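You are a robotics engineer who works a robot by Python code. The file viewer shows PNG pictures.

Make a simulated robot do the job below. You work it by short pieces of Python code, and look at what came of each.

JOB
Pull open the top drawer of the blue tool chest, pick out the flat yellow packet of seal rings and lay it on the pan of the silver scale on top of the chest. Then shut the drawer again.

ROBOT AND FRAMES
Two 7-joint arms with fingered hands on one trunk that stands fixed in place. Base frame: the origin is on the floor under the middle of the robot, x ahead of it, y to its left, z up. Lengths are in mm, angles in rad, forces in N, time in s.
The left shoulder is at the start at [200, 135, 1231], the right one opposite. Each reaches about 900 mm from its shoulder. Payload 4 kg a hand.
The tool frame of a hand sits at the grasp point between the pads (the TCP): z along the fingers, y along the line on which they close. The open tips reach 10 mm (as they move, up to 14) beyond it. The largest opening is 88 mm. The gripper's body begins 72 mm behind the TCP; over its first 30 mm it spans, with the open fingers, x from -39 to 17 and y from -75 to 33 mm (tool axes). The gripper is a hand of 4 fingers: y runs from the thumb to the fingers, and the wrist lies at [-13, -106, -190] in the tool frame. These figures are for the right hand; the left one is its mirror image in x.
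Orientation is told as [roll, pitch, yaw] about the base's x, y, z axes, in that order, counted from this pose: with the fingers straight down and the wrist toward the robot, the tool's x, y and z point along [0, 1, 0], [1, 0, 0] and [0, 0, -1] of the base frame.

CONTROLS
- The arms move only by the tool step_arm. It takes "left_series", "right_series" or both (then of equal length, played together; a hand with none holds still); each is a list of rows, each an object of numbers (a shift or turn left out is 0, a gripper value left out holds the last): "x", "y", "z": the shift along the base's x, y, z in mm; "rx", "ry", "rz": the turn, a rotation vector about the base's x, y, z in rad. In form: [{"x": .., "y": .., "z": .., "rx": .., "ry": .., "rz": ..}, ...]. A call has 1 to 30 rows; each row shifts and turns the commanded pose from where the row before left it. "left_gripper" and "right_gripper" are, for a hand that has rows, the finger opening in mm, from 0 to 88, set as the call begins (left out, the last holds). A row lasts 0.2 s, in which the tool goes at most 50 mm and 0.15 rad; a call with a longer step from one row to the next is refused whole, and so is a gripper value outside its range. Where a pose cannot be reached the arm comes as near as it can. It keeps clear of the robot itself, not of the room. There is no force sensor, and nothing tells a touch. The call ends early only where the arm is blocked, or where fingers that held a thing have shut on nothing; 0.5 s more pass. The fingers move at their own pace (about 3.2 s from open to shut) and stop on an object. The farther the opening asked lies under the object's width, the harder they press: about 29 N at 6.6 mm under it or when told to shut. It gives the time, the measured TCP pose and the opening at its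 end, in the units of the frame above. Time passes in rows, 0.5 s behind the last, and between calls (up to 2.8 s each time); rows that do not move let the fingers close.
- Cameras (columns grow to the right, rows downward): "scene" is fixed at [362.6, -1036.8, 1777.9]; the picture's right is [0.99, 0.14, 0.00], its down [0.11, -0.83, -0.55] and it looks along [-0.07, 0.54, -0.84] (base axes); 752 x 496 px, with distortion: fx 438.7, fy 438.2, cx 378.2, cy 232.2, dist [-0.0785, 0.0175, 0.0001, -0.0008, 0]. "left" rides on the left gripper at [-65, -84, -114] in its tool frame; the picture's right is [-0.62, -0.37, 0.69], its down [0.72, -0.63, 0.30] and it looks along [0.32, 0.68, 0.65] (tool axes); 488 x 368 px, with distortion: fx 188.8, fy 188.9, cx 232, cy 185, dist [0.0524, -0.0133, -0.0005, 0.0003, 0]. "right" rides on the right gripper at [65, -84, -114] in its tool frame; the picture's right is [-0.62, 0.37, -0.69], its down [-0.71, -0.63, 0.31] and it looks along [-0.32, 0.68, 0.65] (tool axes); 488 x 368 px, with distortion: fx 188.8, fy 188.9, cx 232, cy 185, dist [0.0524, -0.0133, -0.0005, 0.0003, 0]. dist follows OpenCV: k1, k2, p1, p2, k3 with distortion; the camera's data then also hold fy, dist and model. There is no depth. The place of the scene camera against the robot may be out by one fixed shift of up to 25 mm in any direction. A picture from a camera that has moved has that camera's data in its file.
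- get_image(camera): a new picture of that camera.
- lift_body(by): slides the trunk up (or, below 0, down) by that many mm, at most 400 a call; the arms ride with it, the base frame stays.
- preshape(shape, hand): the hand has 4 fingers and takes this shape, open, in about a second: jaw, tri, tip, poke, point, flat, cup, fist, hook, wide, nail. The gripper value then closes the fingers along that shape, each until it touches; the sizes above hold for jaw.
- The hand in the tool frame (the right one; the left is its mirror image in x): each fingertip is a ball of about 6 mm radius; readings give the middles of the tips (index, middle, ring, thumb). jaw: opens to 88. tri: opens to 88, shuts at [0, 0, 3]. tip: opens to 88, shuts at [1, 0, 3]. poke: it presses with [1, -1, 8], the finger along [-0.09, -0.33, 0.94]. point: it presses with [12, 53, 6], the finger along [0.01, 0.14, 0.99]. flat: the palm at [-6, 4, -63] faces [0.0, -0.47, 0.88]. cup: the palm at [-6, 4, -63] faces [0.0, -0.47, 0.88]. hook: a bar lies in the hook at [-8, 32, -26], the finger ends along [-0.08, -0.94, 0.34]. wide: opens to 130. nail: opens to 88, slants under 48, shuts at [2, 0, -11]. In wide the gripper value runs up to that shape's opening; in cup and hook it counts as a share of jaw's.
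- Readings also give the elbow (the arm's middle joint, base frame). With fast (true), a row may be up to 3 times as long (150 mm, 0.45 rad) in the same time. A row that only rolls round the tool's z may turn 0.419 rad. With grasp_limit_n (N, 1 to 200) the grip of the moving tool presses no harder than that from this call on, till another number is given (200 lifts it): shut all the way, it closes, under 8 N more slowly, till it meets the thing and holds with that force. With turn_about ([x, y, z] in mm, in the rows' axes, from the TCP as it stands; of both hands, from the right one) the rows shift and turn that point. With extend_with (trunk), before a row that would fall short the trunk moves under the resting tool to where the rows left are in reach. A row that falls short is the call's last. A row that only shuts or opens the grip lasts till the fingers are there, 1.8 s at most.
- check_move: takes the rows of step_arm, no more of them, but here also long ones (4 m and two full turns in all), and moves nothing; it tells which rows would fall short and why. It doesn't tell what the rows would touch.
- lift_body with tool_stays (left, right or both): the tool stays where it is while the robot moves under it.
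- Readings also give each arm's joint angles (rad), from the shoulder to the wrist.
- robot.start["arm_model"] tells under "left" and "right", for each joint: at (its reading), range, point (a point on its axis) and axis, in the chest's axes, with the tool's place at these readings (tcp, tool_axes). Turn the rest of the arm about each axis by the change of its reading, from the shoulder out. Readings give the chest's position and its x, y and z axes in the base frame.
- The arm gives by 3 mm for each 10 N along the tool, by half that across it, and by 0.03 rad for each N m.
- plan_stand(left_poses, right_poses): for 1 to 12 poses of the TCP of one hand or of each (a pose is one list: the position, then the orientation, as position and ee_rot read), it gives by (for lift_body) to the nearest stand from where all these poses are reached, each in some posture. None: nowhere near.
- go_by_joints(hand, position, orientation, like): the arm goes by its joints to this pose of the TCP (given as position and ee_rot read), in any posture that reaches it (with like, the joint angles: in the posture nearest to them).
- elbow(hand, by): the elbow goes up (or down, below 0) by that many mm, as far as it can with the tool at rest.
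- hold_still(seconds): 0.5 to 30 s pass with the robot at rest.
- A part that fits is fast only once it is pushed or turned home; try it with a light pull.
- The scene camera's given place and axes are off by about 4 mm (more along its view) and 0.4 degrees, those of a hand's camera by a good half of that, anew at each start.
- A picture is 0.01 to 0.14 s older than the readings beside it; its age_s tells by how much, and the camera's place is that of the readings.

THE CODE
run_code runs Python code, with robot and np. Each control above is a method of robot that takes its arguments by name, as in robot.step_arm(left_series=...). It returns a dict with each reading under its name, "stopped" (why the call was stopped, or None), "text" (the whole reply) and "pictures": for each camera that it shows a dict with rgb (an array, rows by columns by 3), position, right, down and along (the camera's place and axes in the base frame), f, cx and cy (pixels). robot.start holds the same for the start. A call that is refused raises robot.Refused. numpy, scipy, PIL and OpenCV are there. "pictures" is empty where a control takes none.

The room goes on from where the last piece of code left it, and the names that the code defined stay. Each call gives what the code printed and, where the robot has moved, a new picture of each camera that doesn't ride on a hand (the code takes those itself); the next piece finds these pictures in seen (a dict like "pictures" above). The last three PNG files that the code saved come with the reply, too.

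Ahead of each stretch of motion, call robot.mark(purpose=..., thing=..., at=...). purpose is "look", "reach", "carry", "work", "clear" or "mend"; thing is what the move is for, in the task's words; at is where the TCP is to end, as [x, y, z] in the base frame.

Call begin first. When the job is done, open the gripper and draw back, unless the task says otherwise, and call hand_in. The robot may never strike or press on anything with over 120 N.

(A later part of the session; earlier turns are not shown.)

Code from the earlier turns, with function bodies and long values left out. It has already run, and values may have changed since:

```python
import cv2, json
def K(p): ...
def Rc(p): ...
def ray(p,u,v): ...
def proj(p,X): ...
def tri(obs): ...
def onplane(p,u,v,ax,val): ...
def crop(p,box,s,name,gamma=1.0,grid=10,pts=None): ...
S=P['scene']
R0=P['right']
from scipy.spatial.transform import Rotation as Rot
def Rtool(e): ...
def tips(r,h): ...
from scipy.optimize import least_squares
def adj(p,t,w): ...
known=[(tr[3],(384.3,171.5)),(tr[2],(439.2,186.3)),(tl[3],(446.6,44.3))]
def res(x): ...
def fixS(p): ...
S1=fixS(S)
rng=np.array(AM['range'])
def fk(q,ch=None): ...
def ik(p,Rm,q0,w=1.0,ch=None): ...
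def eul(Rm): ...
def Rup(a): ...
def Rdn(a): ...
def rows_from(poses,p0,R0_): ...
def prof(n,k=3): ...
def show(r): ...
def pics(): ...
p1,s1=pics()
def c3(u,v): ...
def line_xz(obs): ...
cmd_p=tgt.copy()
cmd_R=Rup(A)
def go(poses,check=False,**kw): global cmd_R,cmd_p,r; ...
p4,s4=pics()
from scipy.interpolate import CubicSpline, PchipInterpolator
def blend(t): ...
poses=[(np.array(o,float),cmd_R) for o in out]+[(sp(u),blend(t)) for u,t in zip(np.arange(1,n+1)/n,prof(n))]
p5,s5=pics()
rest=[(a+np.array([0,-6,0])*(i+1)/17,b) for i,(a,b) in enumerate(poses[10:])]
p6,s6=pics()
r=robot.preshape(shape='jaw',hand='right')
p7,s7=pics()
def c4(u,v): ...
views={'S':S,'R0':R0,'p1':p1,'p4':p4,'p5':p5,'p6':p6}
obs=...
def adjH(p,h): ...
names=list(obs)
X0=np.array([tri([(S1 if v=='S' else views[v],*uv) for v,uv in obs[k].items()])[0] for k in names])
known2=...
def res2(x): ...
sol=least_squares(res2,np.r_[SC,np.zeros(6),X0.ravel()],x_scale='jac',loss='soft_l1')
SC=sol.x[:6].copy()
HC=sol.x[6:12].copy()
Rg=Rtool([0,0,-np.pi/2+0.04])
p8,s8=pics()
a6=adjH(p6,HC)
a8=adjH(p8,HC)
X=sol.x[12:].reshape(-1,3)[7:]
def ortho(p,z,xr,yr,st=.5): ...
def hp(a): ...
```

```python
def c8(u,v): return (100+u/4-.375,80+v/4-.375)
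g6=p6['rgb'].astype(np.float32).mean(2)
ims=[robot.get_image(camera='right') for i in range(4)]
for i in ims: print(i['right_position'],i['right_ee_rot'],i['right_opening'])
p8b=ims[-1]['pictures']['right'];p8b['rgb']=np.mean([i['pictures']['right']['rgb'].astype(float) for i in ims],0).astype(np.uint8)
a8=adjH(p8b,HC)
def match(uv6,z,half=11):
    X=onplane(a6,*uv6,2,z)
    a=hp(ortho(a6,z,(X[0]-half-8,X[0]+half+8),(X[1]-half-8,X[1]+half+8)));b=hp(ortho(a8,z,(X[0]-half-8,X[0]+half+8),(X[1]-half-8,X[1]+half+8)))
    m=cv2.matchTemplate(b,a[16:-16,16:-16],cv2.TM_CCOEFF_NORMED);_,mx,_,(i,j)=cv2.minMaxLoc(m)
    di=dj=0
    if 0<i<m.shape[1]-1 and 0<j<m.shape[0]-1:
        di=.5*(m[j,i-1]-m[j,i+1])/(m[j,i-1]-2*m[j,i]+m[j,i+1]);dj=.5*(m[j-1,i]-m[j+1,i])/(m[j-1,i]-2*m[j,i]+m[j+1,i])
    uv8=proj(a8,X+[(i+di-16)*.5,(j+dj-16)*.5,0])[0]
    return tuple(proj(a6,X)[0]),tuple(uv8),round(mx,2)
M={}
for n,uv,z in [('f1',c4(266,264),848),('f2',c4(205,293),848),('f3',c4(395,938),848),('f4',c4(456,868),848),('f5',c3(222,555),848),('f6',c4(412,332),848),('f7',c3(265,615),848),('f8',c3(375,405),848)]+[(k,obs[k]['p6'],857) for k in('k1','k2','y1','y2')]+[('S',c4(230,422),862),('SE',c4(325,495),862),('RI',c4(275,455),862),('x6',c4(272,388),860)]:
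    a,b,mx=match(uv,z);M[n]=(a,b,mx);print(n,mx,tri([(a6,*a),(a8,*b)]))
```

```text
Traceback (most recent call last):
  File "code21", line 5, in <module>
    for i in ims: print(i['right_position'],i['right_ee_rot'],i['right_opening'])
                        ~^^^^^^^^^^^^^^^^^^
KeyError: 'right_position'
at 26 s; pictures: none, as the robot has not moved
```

```python
p8b=dict(ims[-1]['pictures']['right']);p8b['rgb']=np.mean([i['pictures']['right']['rgb'].astype(float) for i in ims],0).astype(np.uint8)
for pp in (p6,p7,p8,p8b): print(pp['position'],np.array(pp['along']).tolist())
a8=adjH(p8b,HC)
def match(uv6,z,half=11):
    X=onplane(a6,*uv6,2,z)
    a=hp(ortho(a6,z,(X[0]-half-8,X[0]+half+8),(X[1]-half-8,X[1]+half+8)));b=hp(ortho(a8,z,(X[0]-half-8,X[0]+half+8),(X[1]-half-8,X[1]+half+8)))
    m=cv2.matchTemplate(b,a[16:-16,16:-16],cv2.TM_CCOEFF_NORMED);_,mx,_,(i,j)=cv2.minMaxLoc(m)
    di=dj=0
    if 0<i<m.shape[1]-1 and 0<j<m.shape[0]-1:
        di=.5*(m[j,i-1]-m[j,i+1])/(m[j,i-1]-2*m[j,i]+m[j,i+1]);dj=.5*(m[j-1,i]-m[j+1,i])/(m[j-1,i]-2*m[j,i]+m[j+1,i])
    uv8=proj(a8,X+[(i+di-16)*.5,(j+dj-16)*.5,0])[0]
    return tuple(proj(a6,X)[0]),tuple(uv8),round(mx,2)
M={}
for n,uv,z in [('f1',c4(266,264),848),('f2',c4(205,293),848),('f3',c4(395,938),848),('f4',c4(456,868),848),('f5',c3(222,555),848),('f6',c4(412,332),848),('f7',c3(265,615),848),('f8',c3(375,405),848)]+[(k,obs[k]['p6'],857) for k in('k1','k2','y1','y2')]+[('S',c4(230,422),862),('SE',c4(325,495),862),('RI',c4(275,455),862),('x6',c4(272,388),860)]:
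    a,b,mx=match(uv,z);M[n]=(a,b,mx);print(n,mx,tri([(a6,*a),(a8,*b)]))
a5=adjH(p5,HC);S2=fixS(S)
for k in('k1','k2','y1','y2'): print(k,tri([(a5,*obs[k]['p5']),(a8,*M[k][1])]),tri([(S2,*obs[k]['S']),(a8,*M[k][1])]))
```

```text
[ 392.6 -505.1 1050.2] [-0.2821, -0.7042, -0.6516]
[ 392.5 -505.  1050.2] [-0.2819, -0.7033, -0.6527]
[ 390.6 -510.5  996.7] [-0.2962, -0.6963, -0.6538]
[ 390.7 -510.5  996.8] [-0.2963, -0.6962, -0.6538]
f1 0.94 (array([ 390.3, -652.6,  843. ]), [0.4, 0.4])
f2 0.85 (array([ 394.6, -630.2,  842.4]), [0.4, 0.4])
f3 0.34 (array([ 258. , -531.7,  869.7]), [3.7, 3.7])
f4 0.96 (array([ 230.1, -560. ,  846.5]), [0.6, 0.6])
f5 0.95 (array([ 425.9, -567.8,  841.6]), [0.1, 0.1])
f6 0.32 (array([ 337.9, -704.8,  813.6]), [3.6, 3.6])
f7 0.97 (array([ 405.9, -563.7,  839.5]), [0.1, 0.1])
f8 0.89 (array([ 443.6, -639.9,  842.4]), [0.4, 0.4])
k1 0.93 (array([ 370.2, -565.8,  850.7]), [0.2, 0.2])
k2 0.75 (array([ 371.4, -642.5,  836.5]), [0.1, 0.1])
y1 0.94 (array([ 336.8, -565.4,  856.6]), [0.4, 0.4])
y2 0.79 (array([ 307.8, -633. ,  852.9]), [0.6, 0.6])
S 0.97 (array([ 365. , -600.4,  856.2]), [0.4, 0.4])
SE 0.8 (array([ 332.9, -603.2,  859.4]), [0.5, 0.5])
RI 0.96 (array([ 350.9, -601. ,  859.5]), [0.4, 0.4])
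x6 0.68 (array([ 360.9, -627.4,  836.9]), [0.4, 0.4])
k1 (array([ 372.4, -563.1,  862. ]), [2.0, 2.0]) (array([ 372. , -561.1,  862.7]), [0.4, 0.4])
k2 (array([ 375.1, -627.5,  858.5]), [3.0, 3.0]) (array([ 374.2, -625.4,  856.9]), [0.5, 0.5])
y1 (array([ 338.4, -564.3,  860.6]), [0.8, 0.8]) (array([ 337.5, -562.9,  861.5]), [0.9, 0.9])
y2 (array([ 311.1, -629.3,  858.5]), [1.4, 1.4]) (array([ 310.7, -628.4,  857.8]), [0.4, 0.4])
at 26 s; pictures: none, as the robot has not moved
```

```python
views['p8']=p8b
obs2={k:dict(v) for k,v in obs.items()}
obs2['k1']['p8']=c8(168,548);obs2['k2']['p8']=c8(361,344);obs2['y1']['p8']=c8(308,665);obs2['y2']['p8']=c8(527,526);obs2['k4']['p8']=c8(494,827)
for k in('f1','f2','f4','f5','f7','f8','S','SE','RI'): obs2[k]={'p6':M[k][0],'p8':M[k][1]}
obs2['f9']={'S':(436.5,268),'p5':(208,209.5)}
obs2['f4']['S']=(349.7,274.3)
obs2['fc']={'p6':c3(893,437),'p8':c8(857,221)}
names=list(obs2);hv=[k for k in views if k!='S']
X0=np.array([tri([(S2 if v=='S' else views[v],*uv) for v,uv in obs2[k].items()])[0] for k in names])
fi=[i for i,k in enumerate(names) if k[0]=='f'];ki=[i for i,k in enumerate(names) if k[0] in 'ky']
nv=12+6*len(hv)
def mk(x):
    V={'S':adj(S,x[:3],x[3:6])}
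    for i,k in enumerate(hv): V[k]=adj(adjH(views[k],x[6:12]),x[12+6*i:15+6*i],x[15+6*i:18+6*i])
    return V
def res3(x):
    V=mk(x);X=x[nv:].reshape(-1,3);o=[]
    for k,uv in known2: o+=list((proj(V['S'],k)[0]-uv)/1.0)
    for Xi,k in zip(X,names):
        for v,uv in obs2[k].items(): o+=list((proj(V[v],Xi)[0]-uv)/.5)
    o+=[(X[5,2]-X[6,2])/1]+list((X[:3,2]-X[3,2])/1)+list((X[fi,2]-X[fi,2].mean())/.3)+list((X[ki,2]-X[ki,2].mean())/1)
    o+=list(x[:3]/12)+list(x[3:6]/.005)+list(x[6:9]/2)+list(x[9:12]/.004)+list((x[12:nv].reshape(-1,6)/[.7,.7,.7,.003,.003,.003]).ravel())
    return np.array(o)
sol3=least_squares(res3,np.r_[SC,HC,np.zeros(nv-12),X0.ravel()],x_scale='jac',loss='soft_l1',max_nfev=60)
print(sol3.x[:nv].reshape(-1,6),sol3.cost)
for k,X in zip(names,sol3.x[nv:].reshape(-1,3)): print(k,X.round(1))
```

```text
[[ 2.861 11.536  6.687 -0.003  0.002 -0.003]
 [-0.437  2.718 -4.785 -0.     0.001  0.001]
 [-0.187  0.239  0.107  0.002 -0.001  0.001]
 [ 0.386 -0.231 -0.127 -0.001  0.    -0.003]
 [-0.025  0.044  0.154  0.001 -0.001  0.   ]
 [ 0.001  0.405 -0.035  0.001  0.001  0.008]
 [-0.002  0.098 -0.142  0.001  0.    -0.003]
 [-0.097  0.107  0.528 -0.    -0.     0.002]] 21.053734637486397
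T [ 604.2 -935.2  975.1]
0 [ 539.7 -933.8  974.9]
d1 [ 519.6 -924.1  974.5]
d2 [ 579.8 -923.9  974.9]
pull [ 404.8 -458.1  925.6]
FL [ 440.9 -411.4  968.4]
BL [ 900.9 -411.9  968.3]
k1 [ 372.4 -560.7  860.4]
k2 [ 374.7 -626.5  859.4]
k3 [ 284.3 -629.1  858.7]
k4 [ 281.4 -565.   859.3]
y1 [ 338.  -562.5  859.7]
y2 [ 310.6 -628.6  858.9]
f1 [ 391.8 -645.3  851.5]
f2 [ 395.8 -623.1  851.5]
f4 [ 232.4 -556.7  851.5]
f5 [ 425.8 -562.2  851.5]
f7 [ 406.3 -557.7  851.5]
f8 [ 443.3 -632.4  851.5]
S [ 366.8 -595.1  863.5]
SE [ 335.1 -598.4  865.7]
RI [ 352.9 -596.   866.3]
f9 [ 436.6 -513.   851.5]
fc [  198.3 -1052.    851.5]
at 26 s; pictures: none, as the robot has not moved
```

```python
SC=sol3.x[:6].copy();HC=sol3.x[6:12].copy()
robot.mark(purpose='reach',thing='yellow packet of seal rings',at=[331,-596,861])
g=[331,-596,861]
go([[331,-596.5,873],[331,-596,865],g])
go([g],right_gripper=0,grasp_limit_n=10)
p9,s9=pics()
crop(p9,(100,80,350,330),4,'a.png',0.7,10,proj(p9,tips(r,'right')))
crop(s9,(340,250,440,330),10,'b.png',0.7,10)
```

```text
stopped None t 27.0 pos [330.2, -594.9, 861.5] rot [0.002, -0.003, -1.527] open 82.1 
tips [[4.4, 48.1, 2.8], [-8.9, 50.0, 2.8], [-23.9, 50.4, -0.1], [0.3, -49.6, 1.6]] 
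q [1.653, 1.147, 0.436, 2.07, 0.499, -0.799, -0.56] chest [200.4, -0.8, 1229.5] left [452.8, -87.4, 1173.1] 
tips base [[336.7, -642.8, 858.9], [323.5, -645.2, 858.8], [308.5, -646.3, 861.7], [328.3, -545.3, 859.8]]
stopped None t 28.8 pos [330.7, -594.8, 861.9] rot [0.002, -0.005, -1.527] open 63.0 
tips [[5.1, 41.2, 5.3], [-9.6, 39.2, 3.2], [-22.6, 37.3, 0.1], [0.6, -32.0, 3.7]] 
q [1.653, 1.147, 0.438, 2.072, 0.499, -0.801, -0.559] chest [200.4, -0.7, 1229.5] left [452.8, -87.3, 1173.0] 
tips base [[337.6, -635.8, 856.8], [322.8, -634.4, 858.9], [309.8, -633.1, 861.9], [329.9, -562.8, 858.0]]
at 29 s; pictures: scene, a.png, b.png
```

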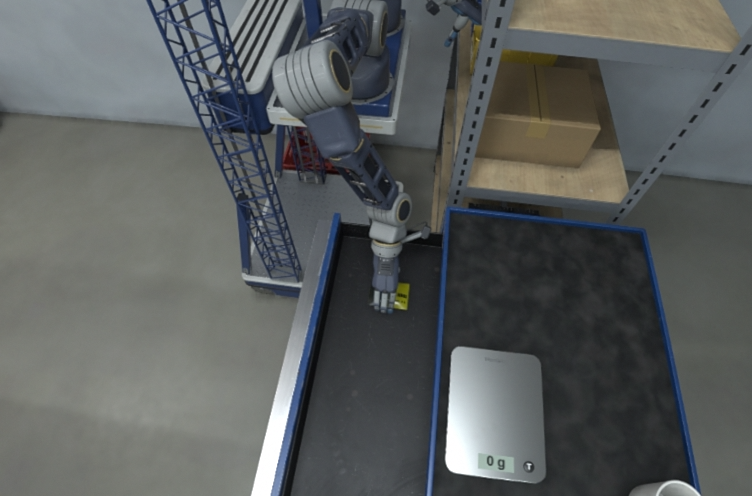

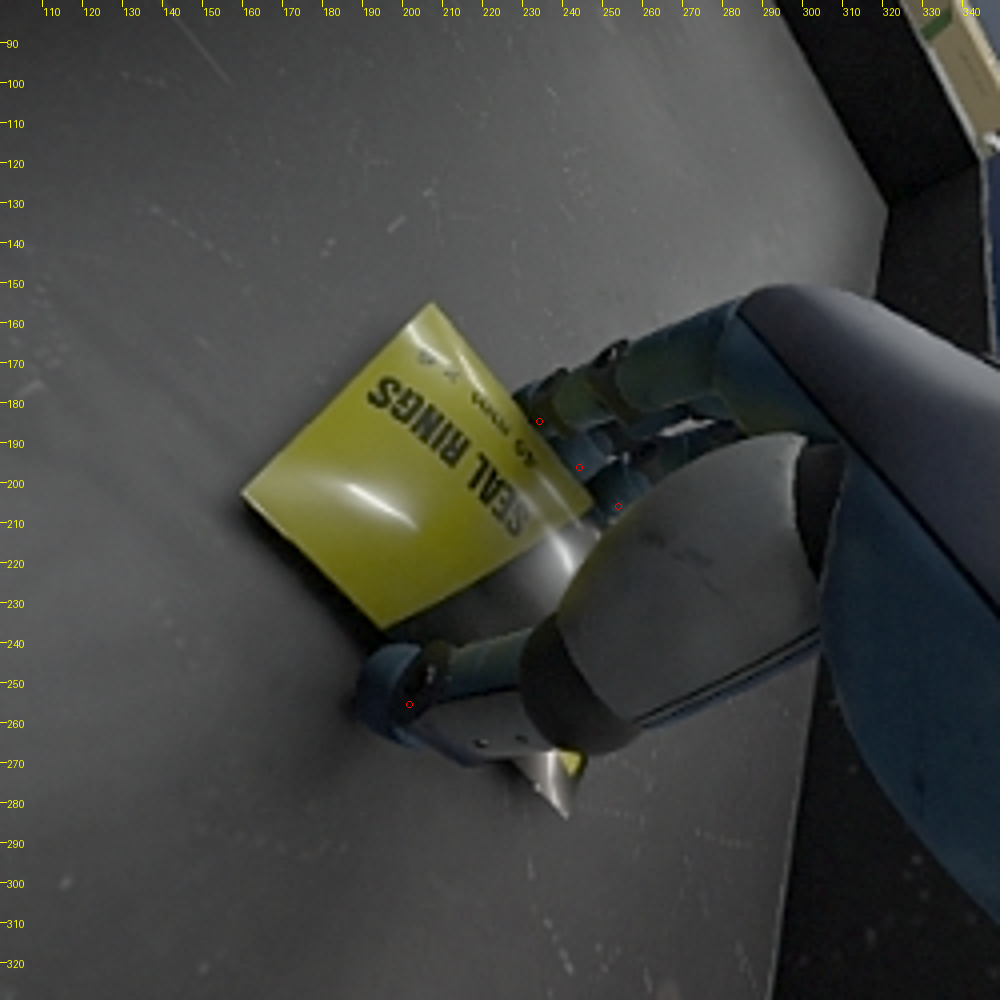

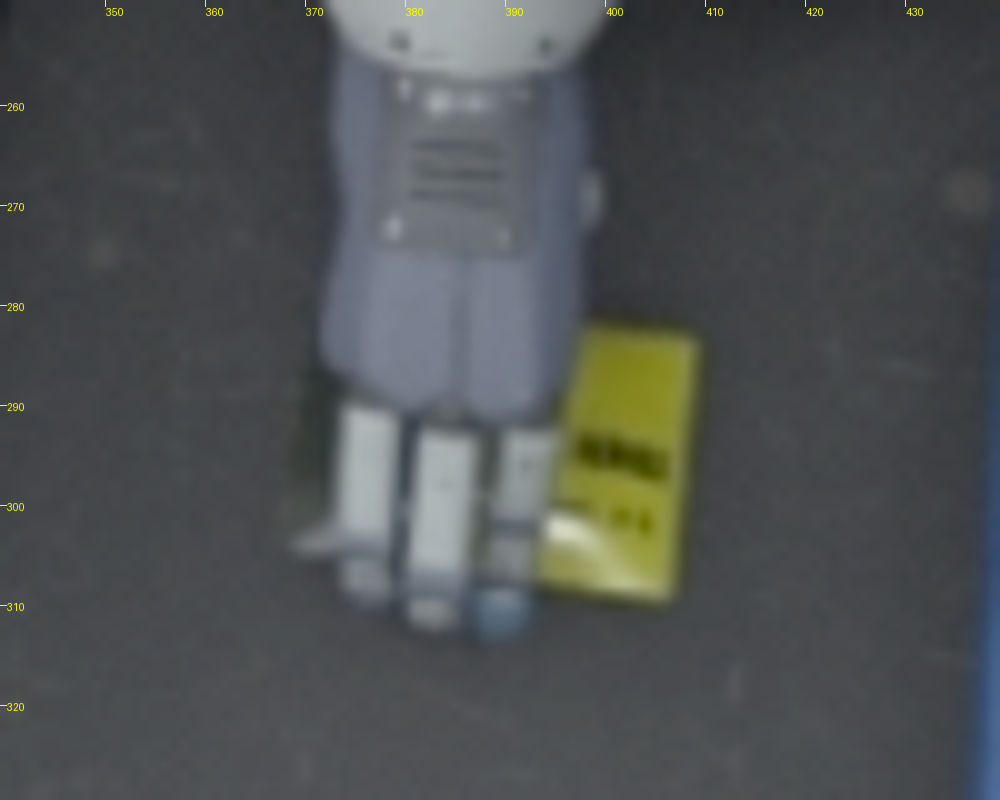

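```python
robot.mark(purpose='carry',thing='yellow packet of seal rings',at=[331,-596,915])
go([[331,-596,z] for z in (865,872,880,891,903,915)])
p10,s10=pics()
crop(p10,(100,80,350,330),4,'a.png',0.7,10,proj(p10,tips(r,'right')))
crop(s10,(340,250,440,330),10,'b.png',0.7,10)
```

```text
stopped None t 30.7 pos [331.5, -594.0, 916.4] rot [0.002, -0.001, -1.53] open 63.8 
tips [[4.8, 40.1, 5.7], [-8.3, 38.0, 3.5], [-22.6, 37.3, 0.1], [-0.3, -33.1, 3.1]] 
q [1.663, 0.991, 0.461, 2.145, 0.586, -0.731, -0.595] chest [200.4, -0.7, 1230.2] left [452.8, -87.4, 1173.2] 
tips base [[337.9, -633.9, 910.7], [324.8, -632.3, 912.9], [310.4, -632.2, 916.3], [329.9, -560.9, 913.3]]
at 31 s; pictures: scene, a.png, b.png
```

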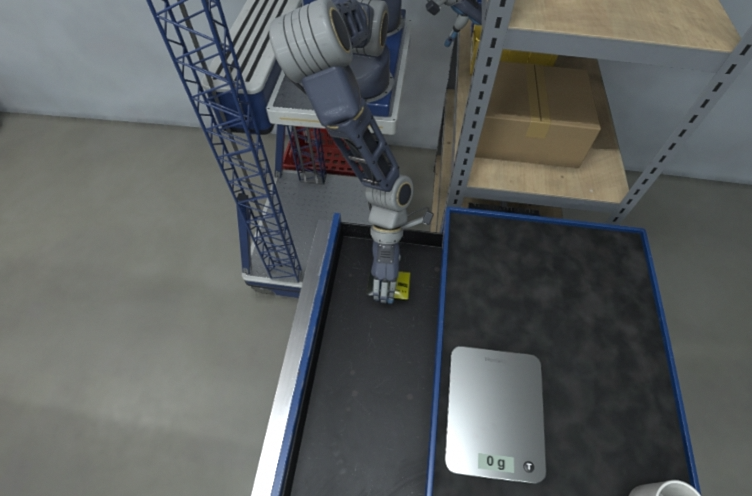

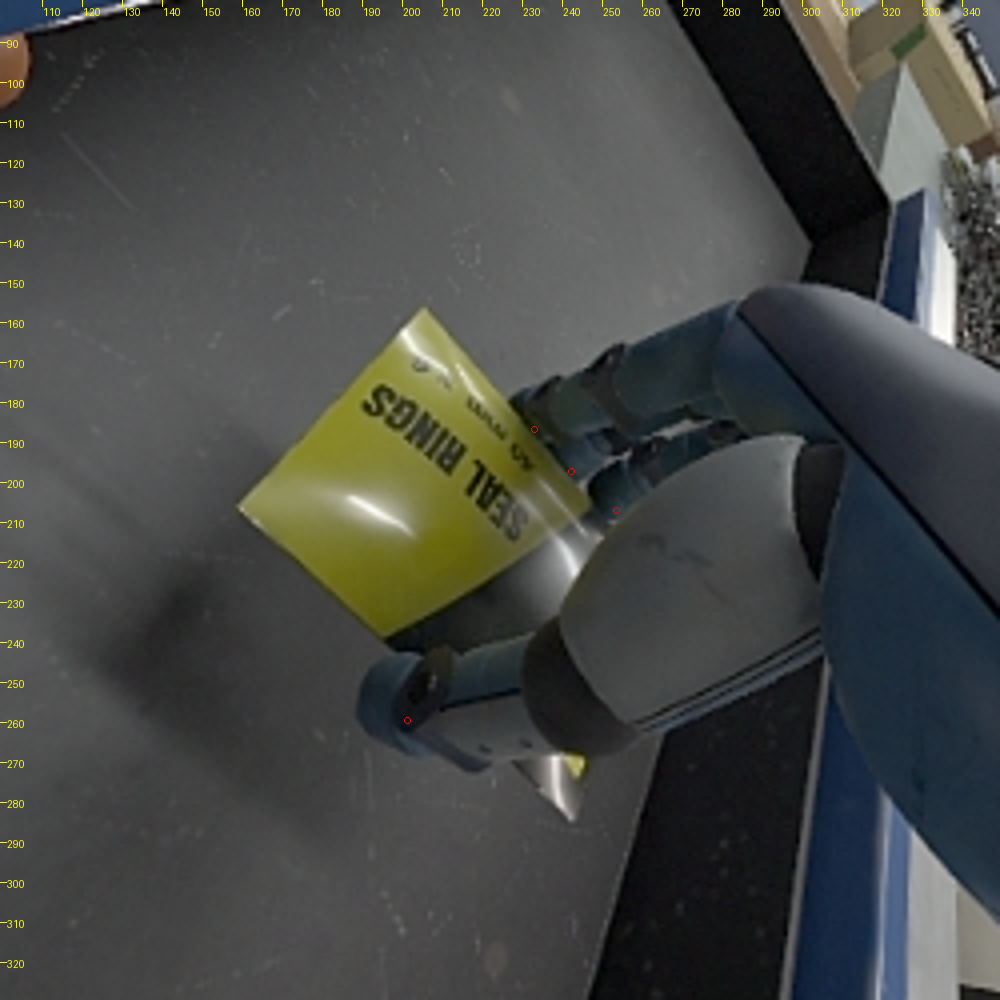

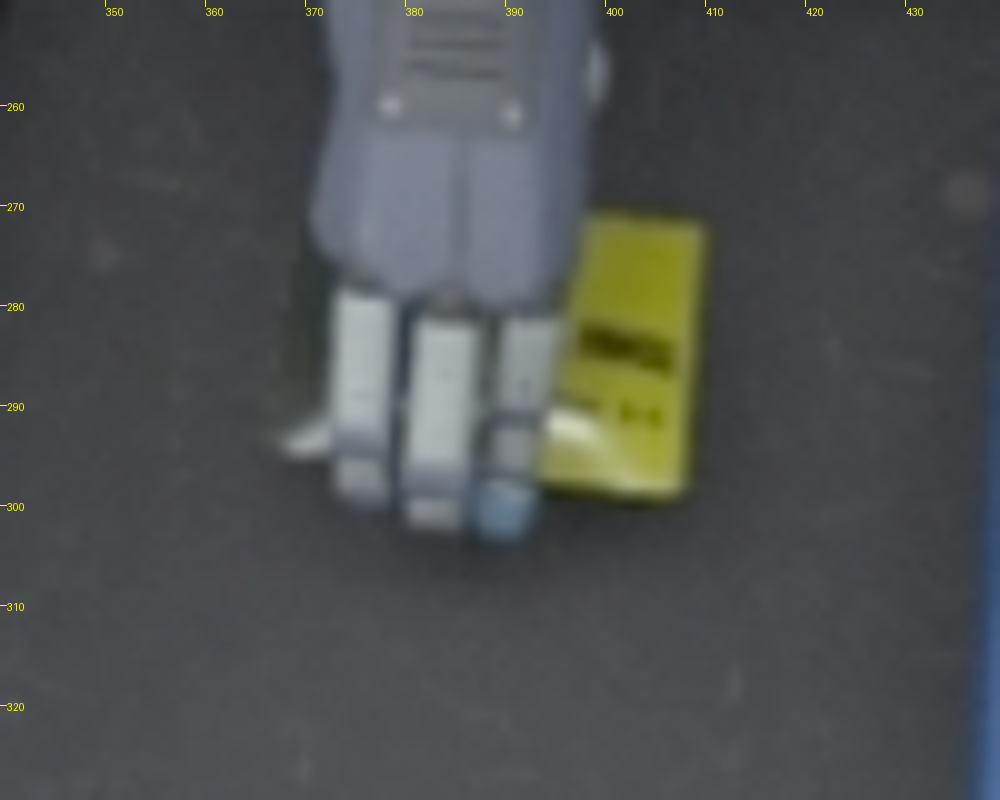

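```python
S3=fixS(S)
sc=np.array([onplane(S3,*q,2,975) for q in [(451,345),(540,355),(547,484),(444,472)]]);print(sc,sc.mean(0))
def path(way,n,k=3):
    way=np.array(way,float);d=np.r_[0,np.cumsum(np.linalg.norm(np.diff(way,axis=0),axis=1))];f=PchipInterpolator(d/d[-1],way);return [f(t) for t in prof(n,k)]
def slerp(Ra,Rb,t): return Rot.from_rotvec(Rot.from_matrix(Rb@Ra.T).as_rotvec()*t).as_matrix()@Ra
Rp=Rtool([0,0,-1.5])
place=np.array([549,-830,985.])
n=17
pp=path([cmd_p,[336,-603,975],[375,-645,1015],[470,-745,1022],[535,-815,1015],place+[0,0,17]],n)
poses=[(a,slerp(cmd_R,Rp,t)) for a,t in zip(pp,prof(n))]
print(np.array(pp).round())
t=robot.check_move(right_series=rows_from(poses+[(place,Rp),(place+[0,0,40],Rp)],cmd_p,cmd_R))['text'];print(t)
if t.startswith('every row'):
    robot.mark(purpose='carry',thing='yellow packet of seal rings',at=place.tolist())
    go(poses)
    p11,s11=pics()
    crop(p11,(0,0,488,368),3,'a.png',0.9,20,proj(adjH(p11,HC),sc))
    crop(s11,(420,320,580,496),6,'b.png',0.9,10)
```

```text
[[ 464.9 -741.6  975. ]
 [ 633.5 -740.9  975. ]
 [ 635.  -960.   975. ]
 [ 464.7 -961.1  975. ]] [ 549.525 -850.9    975.   ]
[[ 331. -596.  925.]
 [ 332. -598.  944.]
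 [ 335. -601.  968.]
 [ 341. -609.  988.]
 [ 357. -626. 1005.]
 [ 374. -644. 1015.]
 [ 391. -662. 1017.]
 [ 408. -680. 1019.]
 [ 427. -699. 1021.]
 [ 445. -719. 1022.]
 [ 463. -738. 1022.]
 [ 481. -757. 1022.]
 [ 499. -777. 1021.]
 [ 517. -796. 1019.]
 [ 534. -814. 1015.]
 [ 544. -825. 1008.]
 [ 549. -830. 1002.]]
every row is in reach
right fingertips at the last pose, as now bent (base frame): [[557.0, -869.0, 1020.0], [543.0, -868.0, 1022.0], [529.0, -869.0, 1025.0], [547.0, -796.0, 1022.0]]
stopped None t 34.6 pos [549.9, -828.8, 1002.0] rot [-0.003, -0.002, -1.503] open 63.8 
tips [[3.8, 39.8, 5.0], [-8.3, 38.0, 3.5], [-22.6, 37.3, 0.1], [0.8, -32.5, 3.1]] 
q [1.201, 1.414, 0.585, 0.543, 2.026, -0.787, -2.262] chest [200.7, -0.9, 1230.2] left [452.8, -87.5, 1173.0] 
tips base [[556.4, -868.3, 997.1], [544.2, -867.3, 998.6], [529.9, -867.5, 1002.0], [548.5, -796.3, 998.8]]
at 35 s; pictures: scene, a.png, b.png
```

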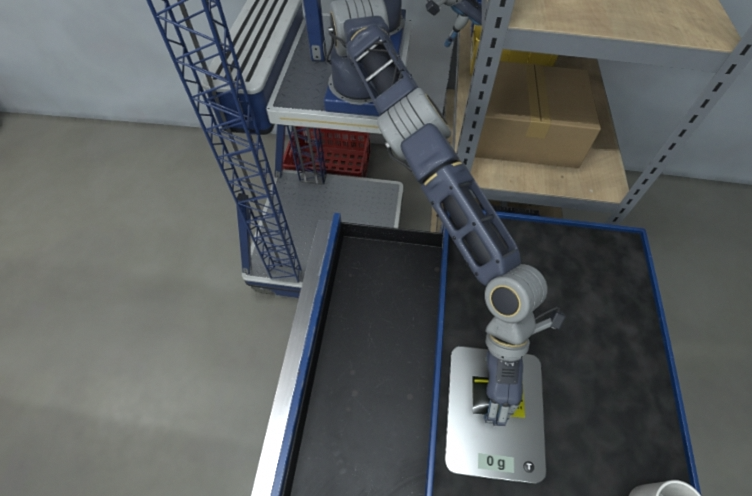

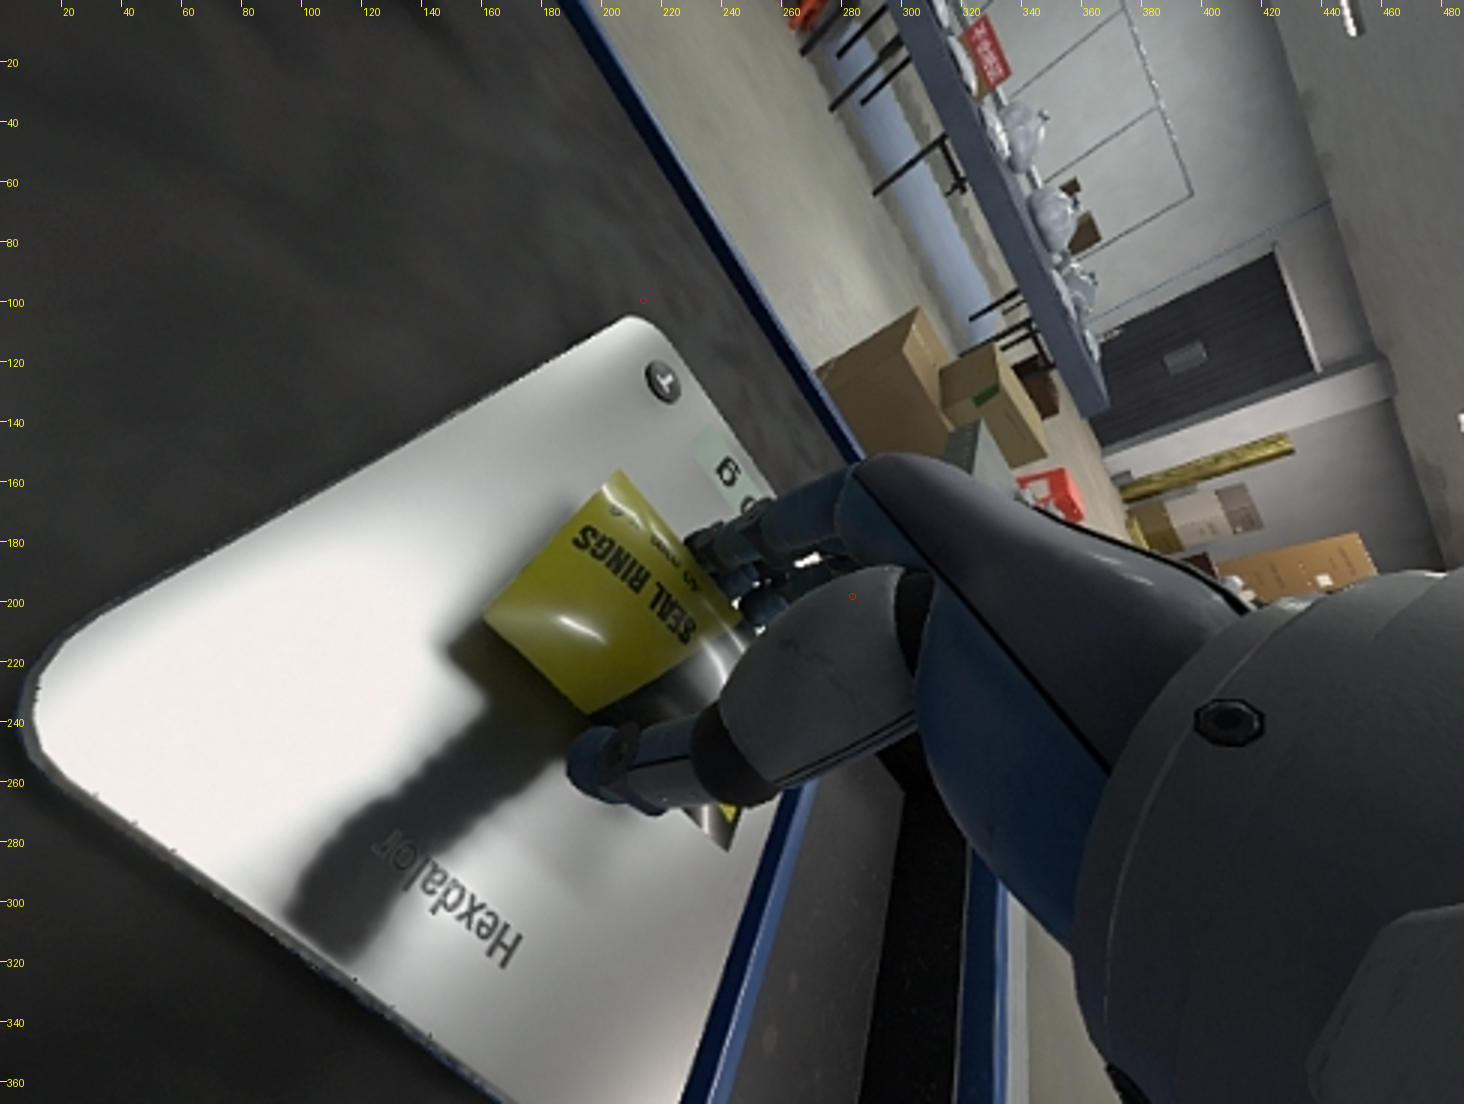

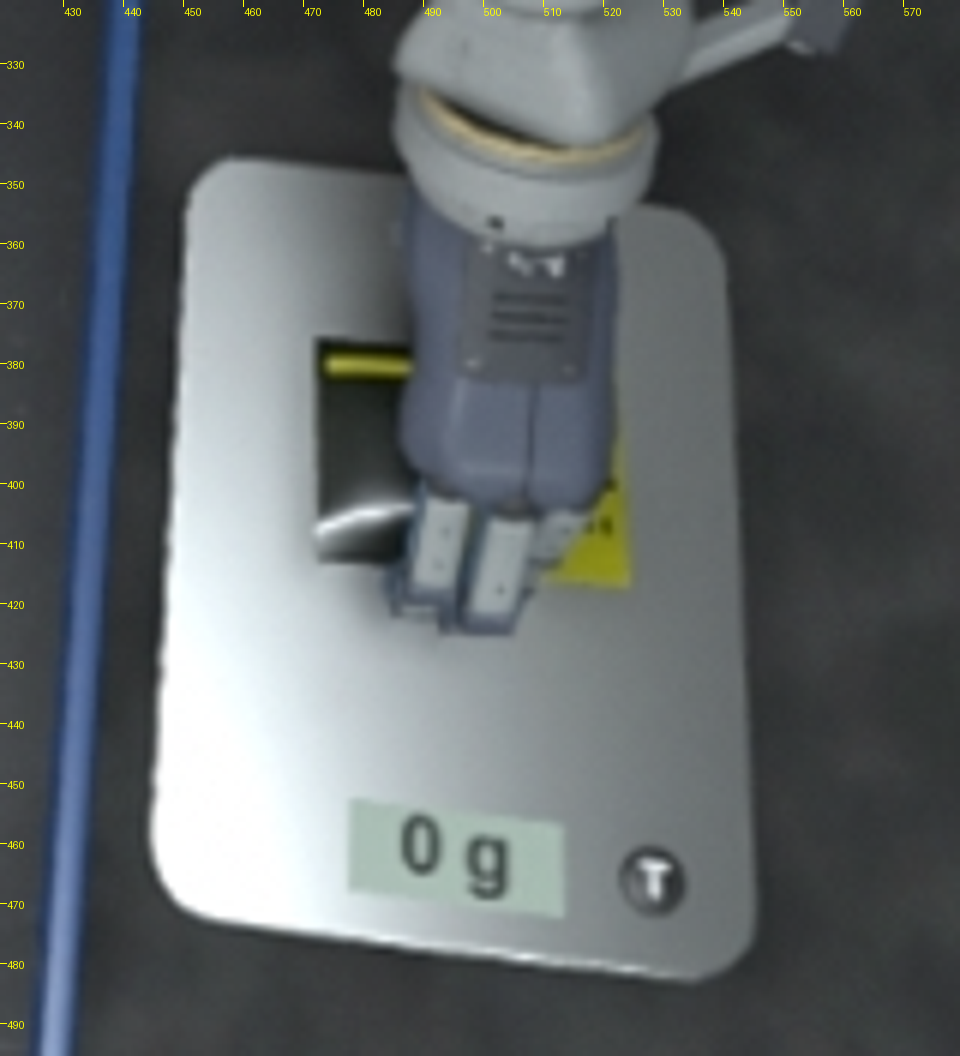

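```python
a11=adjH(p11,HC)
print(tri([(a11,*c3(664,382)),(S3,528.2,465.7)]),tri([(a11,*c3(664,382)),(S3,528.2,465.7),(adjH(R0,HC),306.5,263.5)]),tri([(a11,*c3(690,447)),(S3,513.5,456.5)]))
print('edge',line_xz([(a11,*c3(300,498)),(S3,542.3,400)]))
robot.mark(purpose='carry',thing='yellow packet of seal rings',at=[549,-832,986])
go([[549,-831,996],[549,-832,990],[549,-832,986]])
p12,s12=pics()
crop(p12,(100,80,350,330),4,'a.png',0.9,10)
crop(s12,(420,320,580,496),5,'b.png',0.9,10)
```

```text
(array([ 604.2, -935.6,  976.4]), [0.1, 0.1]) (array([ 603.9, -935.9,  976.2]), [0.4, 0.5, 0.8]) (array([ 579. , -923.8,  976.7]), [0.6, 0.6])
edge (array([633.3, 975.6]), array([-0., -0.]))
stopped None t 35.5 pos [550.7, -831.8, 988.6] rot [-0.001, -0.005, -1.504] open 63.7 
tips [[3.8, 39.8, 5.0], [-8.3, 38.0, 3.5], [-22.6, 37.3, 0.1], [0.5, -32.7, 3.4]] 
q [1.189, 1.461, 0.592, 0.482, 2.025, -0.782, -2.285] chest [200.7, -0.7, 1230.3] left [453.0, -87.4, 1173.0] 
tips base [[557.1, -871.3, 983.8], [545.0, -870.3, 985.3], [530.6, -870.5, 988.7], [549.0, -799.2, 985.0]]
at 35 s; pictures: scene, a.png, b.png
```

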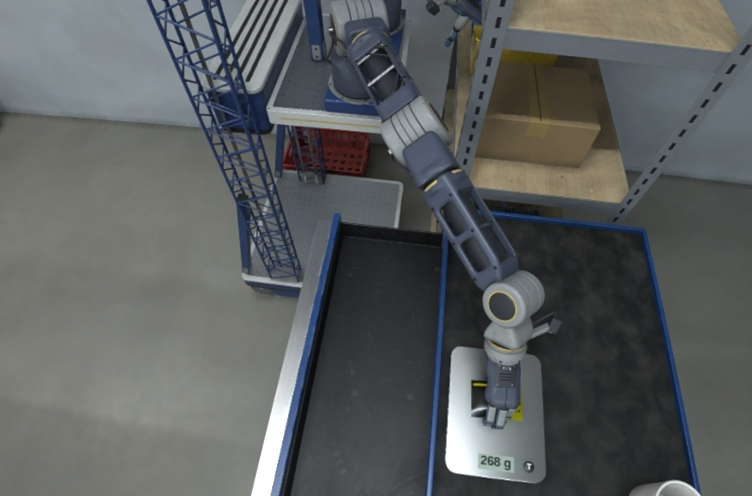

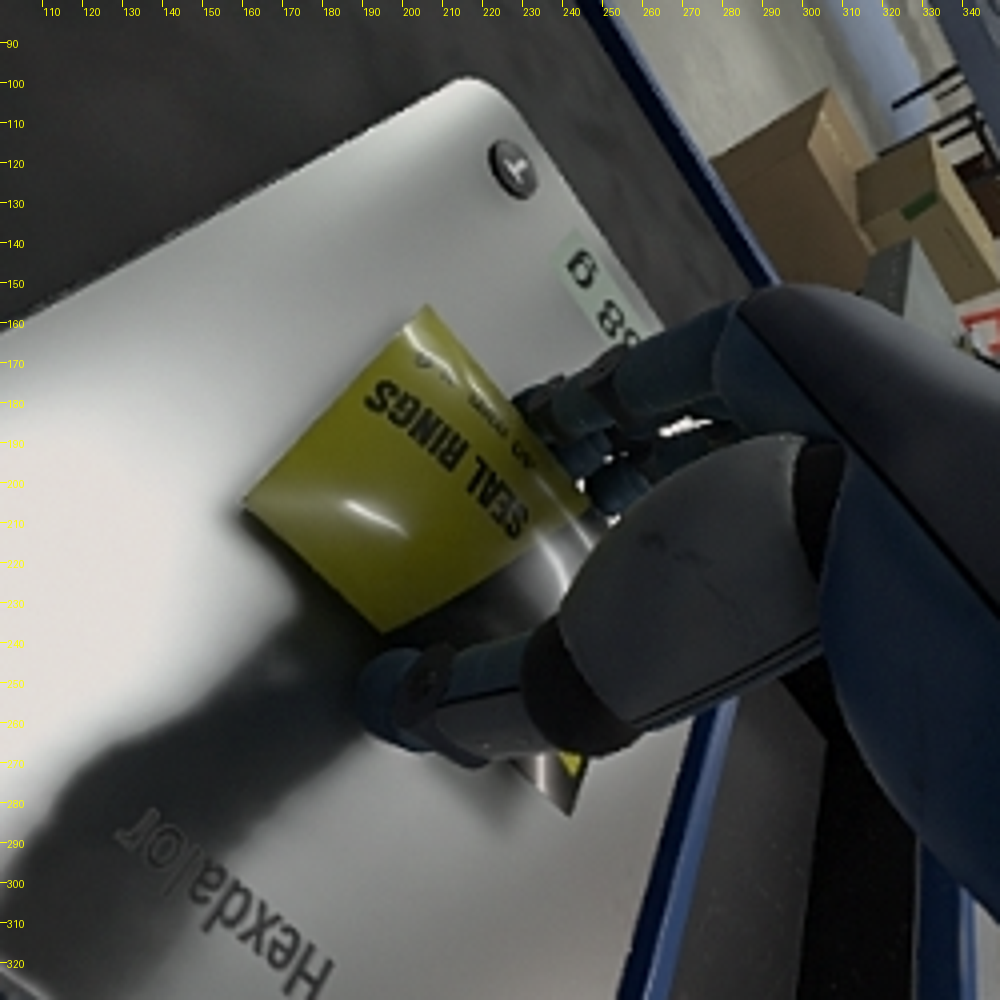

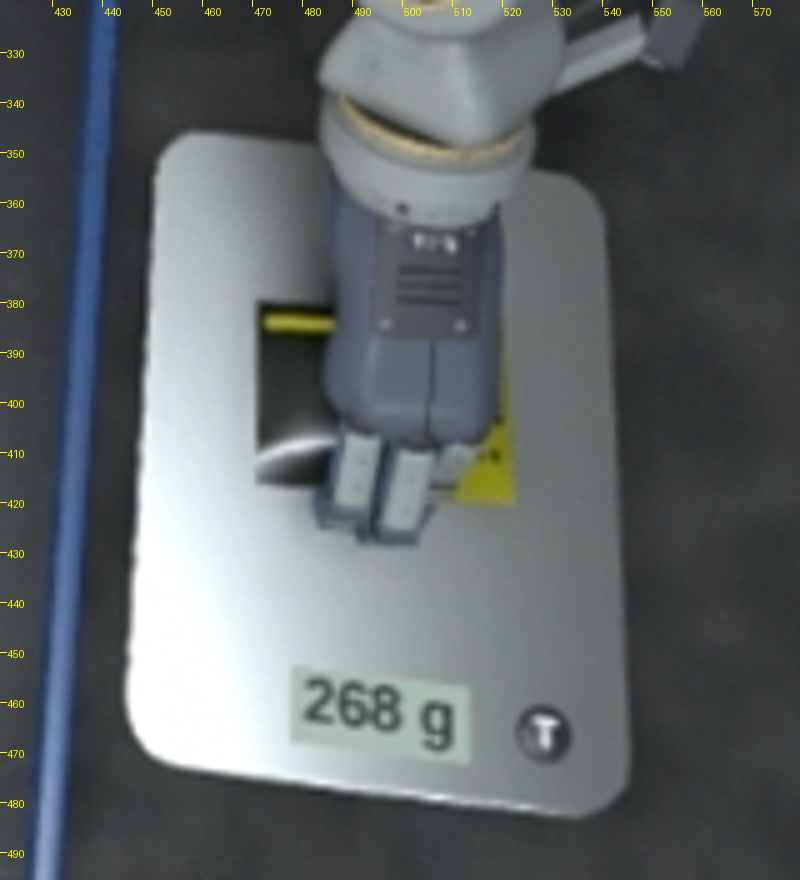

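```python
robot.mark(purpose='clear',thing='yellow packet of seal rings',at=[545,-828,1025])
go([[549,-832,987]],right_gripper=86)
go([[549,-832,995],[548,-831,1009],[545,-828,1025]])
p13,s13=pics()
crop(p13,(100,80,350,330),4,'a.png',0.9,10)
qn=np.array(r['right_joint angles'])
Rs=Rtool([0,0,0])
qs,e=ik(np.array([75,-680,975.]),Rs,np.array([1.9,1.2,0.1,1.0,.9,1.5,-2.2]));print(qs,e)
for t in np.linspace(0,1,11):
    a,b,J=fk(qn+(qs-qn)*t);print(a.round(),eul(b).round(2),J[3].round())
n=21
pp=path([cmd_p,[400,-775,1030],[230,-720,1015],[95,-684,985],[60,-680,940],[60,-680,890]],n)
tt=np.r_[prof(17),np.ones(4)]
poses=[(a,slerp(cmd_R,Rs,t)) for a,t in zip(pp,tt)]
q=qn
for a,b in poses:
    q,e=ik(a,b,q);print(a.round(),q.round(2),round(e,1),fk(q)[2][3].round())
go(poses+[([345,-680,890],Rs)],check=True)
```

```text
stopped None t 36.1 pos [549.7, -831.5, 987.0] rot [-0.005, -0.008, -1.502] open 67.7 
tips [[3.8, 40.8, 5.3], [-9.7, 40.2, 2.6], [-23.9, 40.5, -0.1], [-0.5, -36.3, 2.2]] 
q [1.189, 1.456, 0.588, 0.494, 2.021, -0.778, -2.276] chest [200.7, -0.8, 1230.2] left [453.0, -87.4, 1172.9] 
tips base [[556.3, -872.0, 982.0], [542.8, -872.3, 984.8], [528.6, -873.5, 987.5], [546.7, -795.3, 984.5]]
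stopped None t 37.2 pos [544.3, -827.0, 1023.5] rot [-0.004, -0.006, -1.504] open 84.4 
tips [[4.7, 49.8, 1.4], [-9.0, 49.2, 3.0], [-23.3, 50.2, 0.3], [-1.0, -48.1, 1.8]] 
q [1.229, 1.346, 0.59, 0.632, 2.012, -0.789, -2.232] chest [200.7, -0.8, 1230.2] left [452.9, -87.4, 1173.0] 
tips base [[552.3, -876.4, 1022.4], [538.6, -876.7, 1020.8], [524.4, -878.6, 1023.6], [540.1, -779.1, 1021.4]]
[ 1.913  1.129 -0.095  1.18   0.724  1.228 -2.355] 0.0033906506474195484
[ 543. -826. 1026.] [-0.  -0.  -1.5] [ 339. -466. 1281.]
[ 501. -875. 1039.] [-0.07 -0.18 -1.39] [ 314. -474. 1288.]
[ 461. -909. 1051.] [-0.18 -0.3  -1.24] [ 288. -481. 1294.]
[ 421. -930. 1057.] [-0.3  -0.36 -1.05] [ 261. -485. 1301.]
[ 382. -936. 1055.] [-0.4  -0.36 -0.85] [ 235. -487. 1308.]
[ 340. -928. 1045.] [-0.47 -0.31 -0.66] [ 208. -487. 1315.]
[ 295. -906. 1029.] [-0.49 -0.23 -0.49] [ 182. -485. 1322.]
[ 244. -869. 1009.] [-0.44 -0.14 -0.34] [ 156. -481. 1329.]
[ 189. -818.  990.] [-0.34 -0.06 -0.21] [ 130. -475. 1336.]
[ 132. -755.  977.] [-0.19 -0.01 -0.09] [ 105. -466. 1344.]
[  75. -680.  975.] [ 0. -0.  0.] [  81. -456. 1351.]
[ 535. -824. 1026.] [ 1.26  1.32  0.6   0.71  2.01 -0.75 -2.24] 0.0 [ 326. -469. 1292.]
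[ 516. -817. 1027.] [ 1.34  1.24  0.59  0.88  1.98 -0.66 -2.24] 0.0 [ 300. -472. 1318.]
[ 487. -806. 1029.] [ 1.44  1.17  0.61  1.06  1.96 -0.55 -2.29] 0.0 [ 265. -473. 1343.]
[ 459. -796. 1030.] [ 1.55  1.13  0.65  1.2   1.95 -0.47 -2.38] 0.0 [ 230. -473. 1358.]
[ 430. -785. 1030.] [ 1.66  1.11  0.72  1.3   1.95 -0.42 -2.52] 0.0 [ 194. -471. 1366.]
[ 401. -775. 1030.] [ 1.78  1.12  0.81  1.37  1.97 -0.4  -2.7 ] 0.0 [ 155. -468. 1366.]
[ 372. -765. 1029.] [ 1.91  1.15  0.92  1.43  2.   -0.42 -2.9 ] 0.0 [ 114. -464. 1358.]
[ 343. -756. 1028.] [ 2.13  1.47  1.41  1.46  1.59 -0.78 -2.98] 0.4 [  39. -458. 1261.]
[ 313. -746. 1025.] [ 2.14  1.26  1.15  1.58  1.74 -0.52 -2.98] 28.5 [  39. -446. 1325.]
[ 284. -737. 1022.] [ 2.14  1.13  0.97  1.69  1.77 -0.32 -2.98] 55.2 [  43. -433. 1364.]
[ 255. -727. 1018.] [ 2.14  1.04  0.82  1.79  1.72 -0.12 -2.98] 78.0 [  46. -422. 1390.]
[ 226. -719. 1014.] [ 1.76  0.95  0.08  1.44  0.86  0.77 -1.95] 0.0 [ 144. -444. 1412.]
[ 195. -710. 1010.] [ 1.81  0.97  0.07  1.41  0.8   0.87 -2.03] 0.0 [ 127. -445. 1404.]
[ 164. -701. 1005.] [ 1.86  1.    0.06  1.36  0.74  0.97 -2.11] 0.0 [ 110. -445. 1395.]
[ 134. -692.  999.] [ 1.9   1.03  0.05  1.3   0.68  1.07 -2.19] 0.0 [  95. -447. 1383.]
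[ 107. -686.  990.] [ 1.94  1.07  0.04  1.24  0.64  1.13 -2.25] 0.0 [  81. -448. 1370.]
[  83. -682.  977.] [ 1.97  1.12  0.04  1.19  0.61  1.18 -2.29] 0.0 [  69. -450. 1354.]
[  62. -680.  951.] [ 2.    1.19  0.03  1.13  0.6   1.19 -2.32] 0.0 [  56. -453. 1330.]
[  60. -680.  922.] [ 2.    1.25  0.03  1.09  0.61  1.17 -2.34] 0.0 [  53. -457. 1308.]
[  60. -680.  901.] [ 2.    1.3   0.03  1.06  0.61  1.15 -2.35] 0.0 [  51. -460. 1291.]
[  60. -680.  890.] [ 2.    1.33  0.03  1.04  0.61  1.15 -2.35] 0.0 [  51. -462. 1282.]
right hand would fall short: row 9, 10, 11, 12, 13, 14, 15, 16, 17, 18, 19, 20, 21, 22 (row 9: joint 1, 7 at its end (1 is at the shoulder); short by 26.0 mm and 0.087 rad; another posture of the arm reaches the last pose; with extend_with the robot looks for a place from which the rows are in reach)
right fingertips at the last pose, as now bent (base frame): [[394.0, -675.0, 888.0], [394.0, -689.0, 887.0], [395.0, -703.0, 890.0], [296.0, -680.0, 888.0]]
at 37 s; pictures: scene, a.png
```

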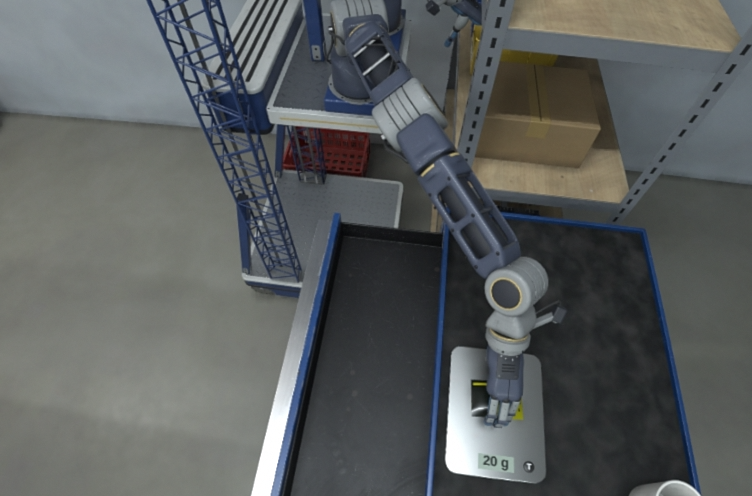

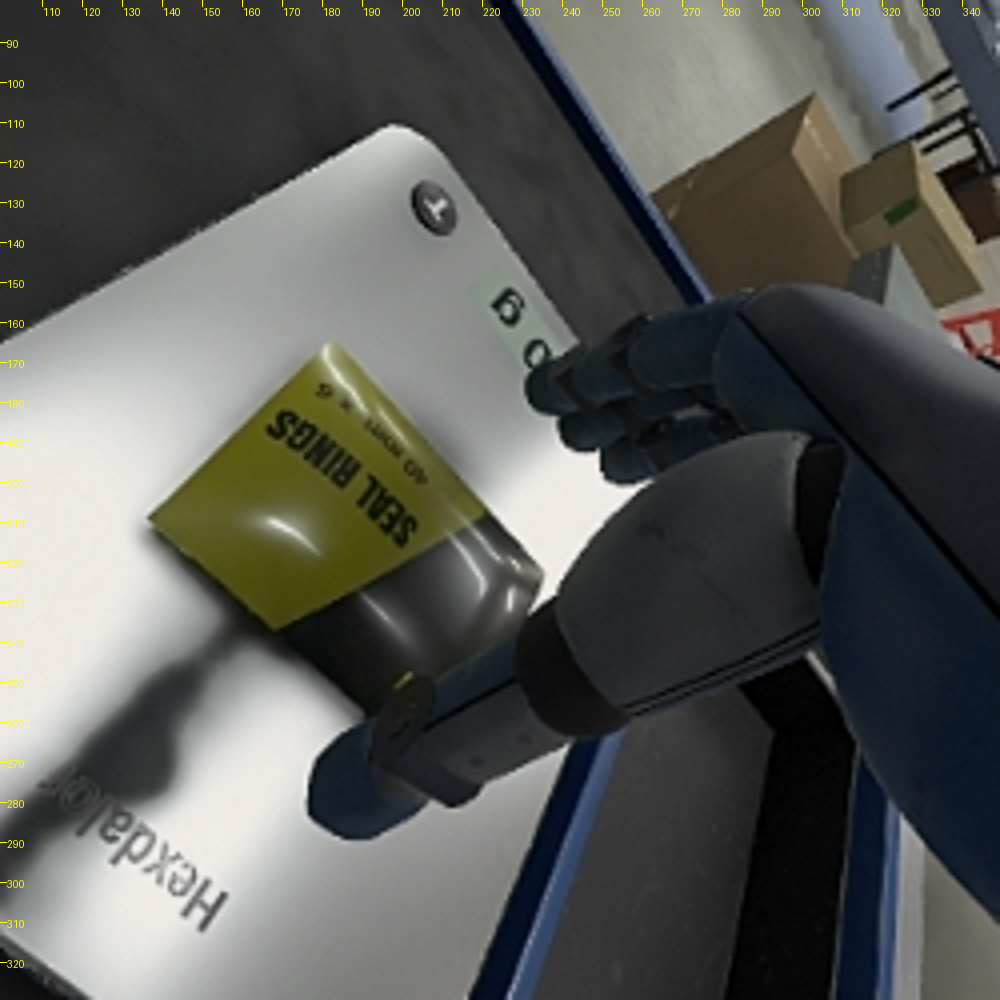

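```python
def near_q(p,qr):
    f=lambda q: np.r_[fk(q)[0]-p,(q-qr)*np.array([3,3,10,3,20,20,20])]
    return least_squares(f,qr,bounds=(rng[:,0]+.02,rng[:,1]-.02)).x
qs,e=ik(pp[16],Rs,np.array([1.95,1.1,0.05,1.2,.7,1.2,-2.3]))
E0=cmd_R@Rot.from_matrix(fk(qn)[1]).as_matrix().T
poses=[]
for a,t in zip(pp,tt):
    q=near_q(a,qn+(qs-qn)*t);b=slerp(E0,np.eye(3),t)@Rot.from_matrix(fk(q)[1]).as_matrix()
    poses.append((a,Rs if t>.9999 else b))
q=qn
for (a,b),ro in zip(poses,rows_from(poses,cmd_p,cmd_R)):
    q,e=ik(a,b,q);tp=a+np.array(r['right_fingertips'])@b.T
    print(a.round(),eul(b).round(2),q.round(2),round(e,1),'low',(tp[:,2].min()-8).round(),round(np.linalg.norm([ro['rx'],ro['ry'],ro['rz']]),3))
go(poses+[([350,-680,890],Rs)],check=True)
```

```text
[ 535. -824. 1026.] [-0.03 -0.01 -1.45] [ 1.26  1.31  0.58  0.71  1.99 -0.75 -2.25] 0.0 low 1016.0 0.06
[ 516. -817. 1027.] [-0.09 -0.02 -1.35] [ 1.31  1.23  0.55  0.89  1.93 -0.66 -2.25] 0.0 low 1016.0 0.116
[ 487. -806. 1029.] [-0.15 -0.04 -1.21] [ 1.38  1.14  0.52  1.1   1.84 -0.53 -2.26] 0.0 low 1017.0 0.154
[ 459. -796. 1030.] [-0.2  -0.05 -1.08] [ 1.44  1.07  0.49  1.27  1.74 -0.4  -2.26] 0.0 low 1017.0 0.135
[ 430. -785. 1030.] [-0.23 -0.06 -0.96] [ 1.51  1.01  0.46  1.39  1.65 -0.28 -2.27] 0.0 low 1018.0 0.12
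[ 401. -775. 1030.] [-0.24 -0.06 -0.85] [ 1.58  0.97  0.45  1.49  1.56 -0.16 -2.3 ] 0.0 low 1018.0 0.108
[ 372. -765. 1029.] [-0.25 -0.06 -0.76] [ 1.56  0.91  0.3   1.56  1.47  0.04 -2.23] 0.0 low 1017.0 0.099
[ 343. -756. 1028.] [-0.24 -0.06 -0.66] [ 1.62  0.89  0.27  1.6   1.4   0.16 -2.27] 0.0 low 1015.0 0.093
[ 313. -746. 1025.] [-0.22 -0.06 -0.58] [ 1.67  0.88  0.24  1.62  1.31  0.3  -2.28] 0.0 low 1012.0 0.089
[ 284. -737. 1022.] [-0.2  -0.07 -0.49] [ 1.72  0.88  0.2   1.62  1.22  0.43 -2.29] 0.0 low 1009.0 0.088
[ 255. -727. 1018.] [-0.18 -0.07 -0.41] [ 1.76  0.89  0.16  1.6   1.13  0.56 -2.29] 0.0 low 1005.0 0.088
[ 226. -719. 1014.] [-0.16 -0.07 -0.32] [ 1.8   0.91  0.12  1.56  1.04  0.69 -2.3 ] 0.0 low 1002.0 0.09
[ 195. -710. 1010.] [-0.13 -0.06 -0.24] [ 1.83  0.94  0.08  1.5   0.95  0.82 -2.31] 0.0 low 998.0 0.091
[ 164. -701. 1005.] [-0.1  -0.05 -0.15] [ 1.86  0.98  0.04  1.42  0.86  0.95 -2.31] 0.0 low 993.0 0.095
[ 134. -692.  999.] [-0.06 -0.03 -0.06] [ 1.88  1.03  0.    1.33  0.77  1.08 -2.32] 0.0 low 988.0 0.103
[ 107. -686.  990.] [-0.02 -0.01 -0.01] [ 1.9   1.07 -0.03  1.25  0.71  1.16 -2.32] 0.0 low 980.0 0.064
[  83. -682.  977.] [0. 0. 0.] [ 1.92  1.12 -0.04  1.19  0.69  1.2  -2.32] 0.0 low 966.0 0.026
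[  62. -680.  951.] [0. 0. 0.] [ 1.96  1.19 -0.05  1.13  0.68  1.21 -2.35] 0.0 low 940.0 0.0
[  60. -680.  922.] [0. 0. 0.] [ 1.96  1.25 -0.05  1.09  0.68  1.19 -2.37] 0.0 low 911.0 0.0
[  60. -680.  901.] [0. 0. 0.] [ 1.96  1.3  -0.04  1.06  0.69  1.18 -2.38] 0.0 low 890.0 0.0
[  60. -680.  890.] [0. 0. 0.] [ 1.97  1.33 -0.04  1.04  0.69  1.17 -2.38] 0.0 low 879.0 0.0
every row is in reach
right fingertips at the last pose, as now bent (base frame): [[399.0, -675.0, 888.0], [399.0, -689.0, 887.0], [400.0, -703.0, 890.0], [301.0, -680.0, 888.0]]
at 37 s; pictures: scene
```

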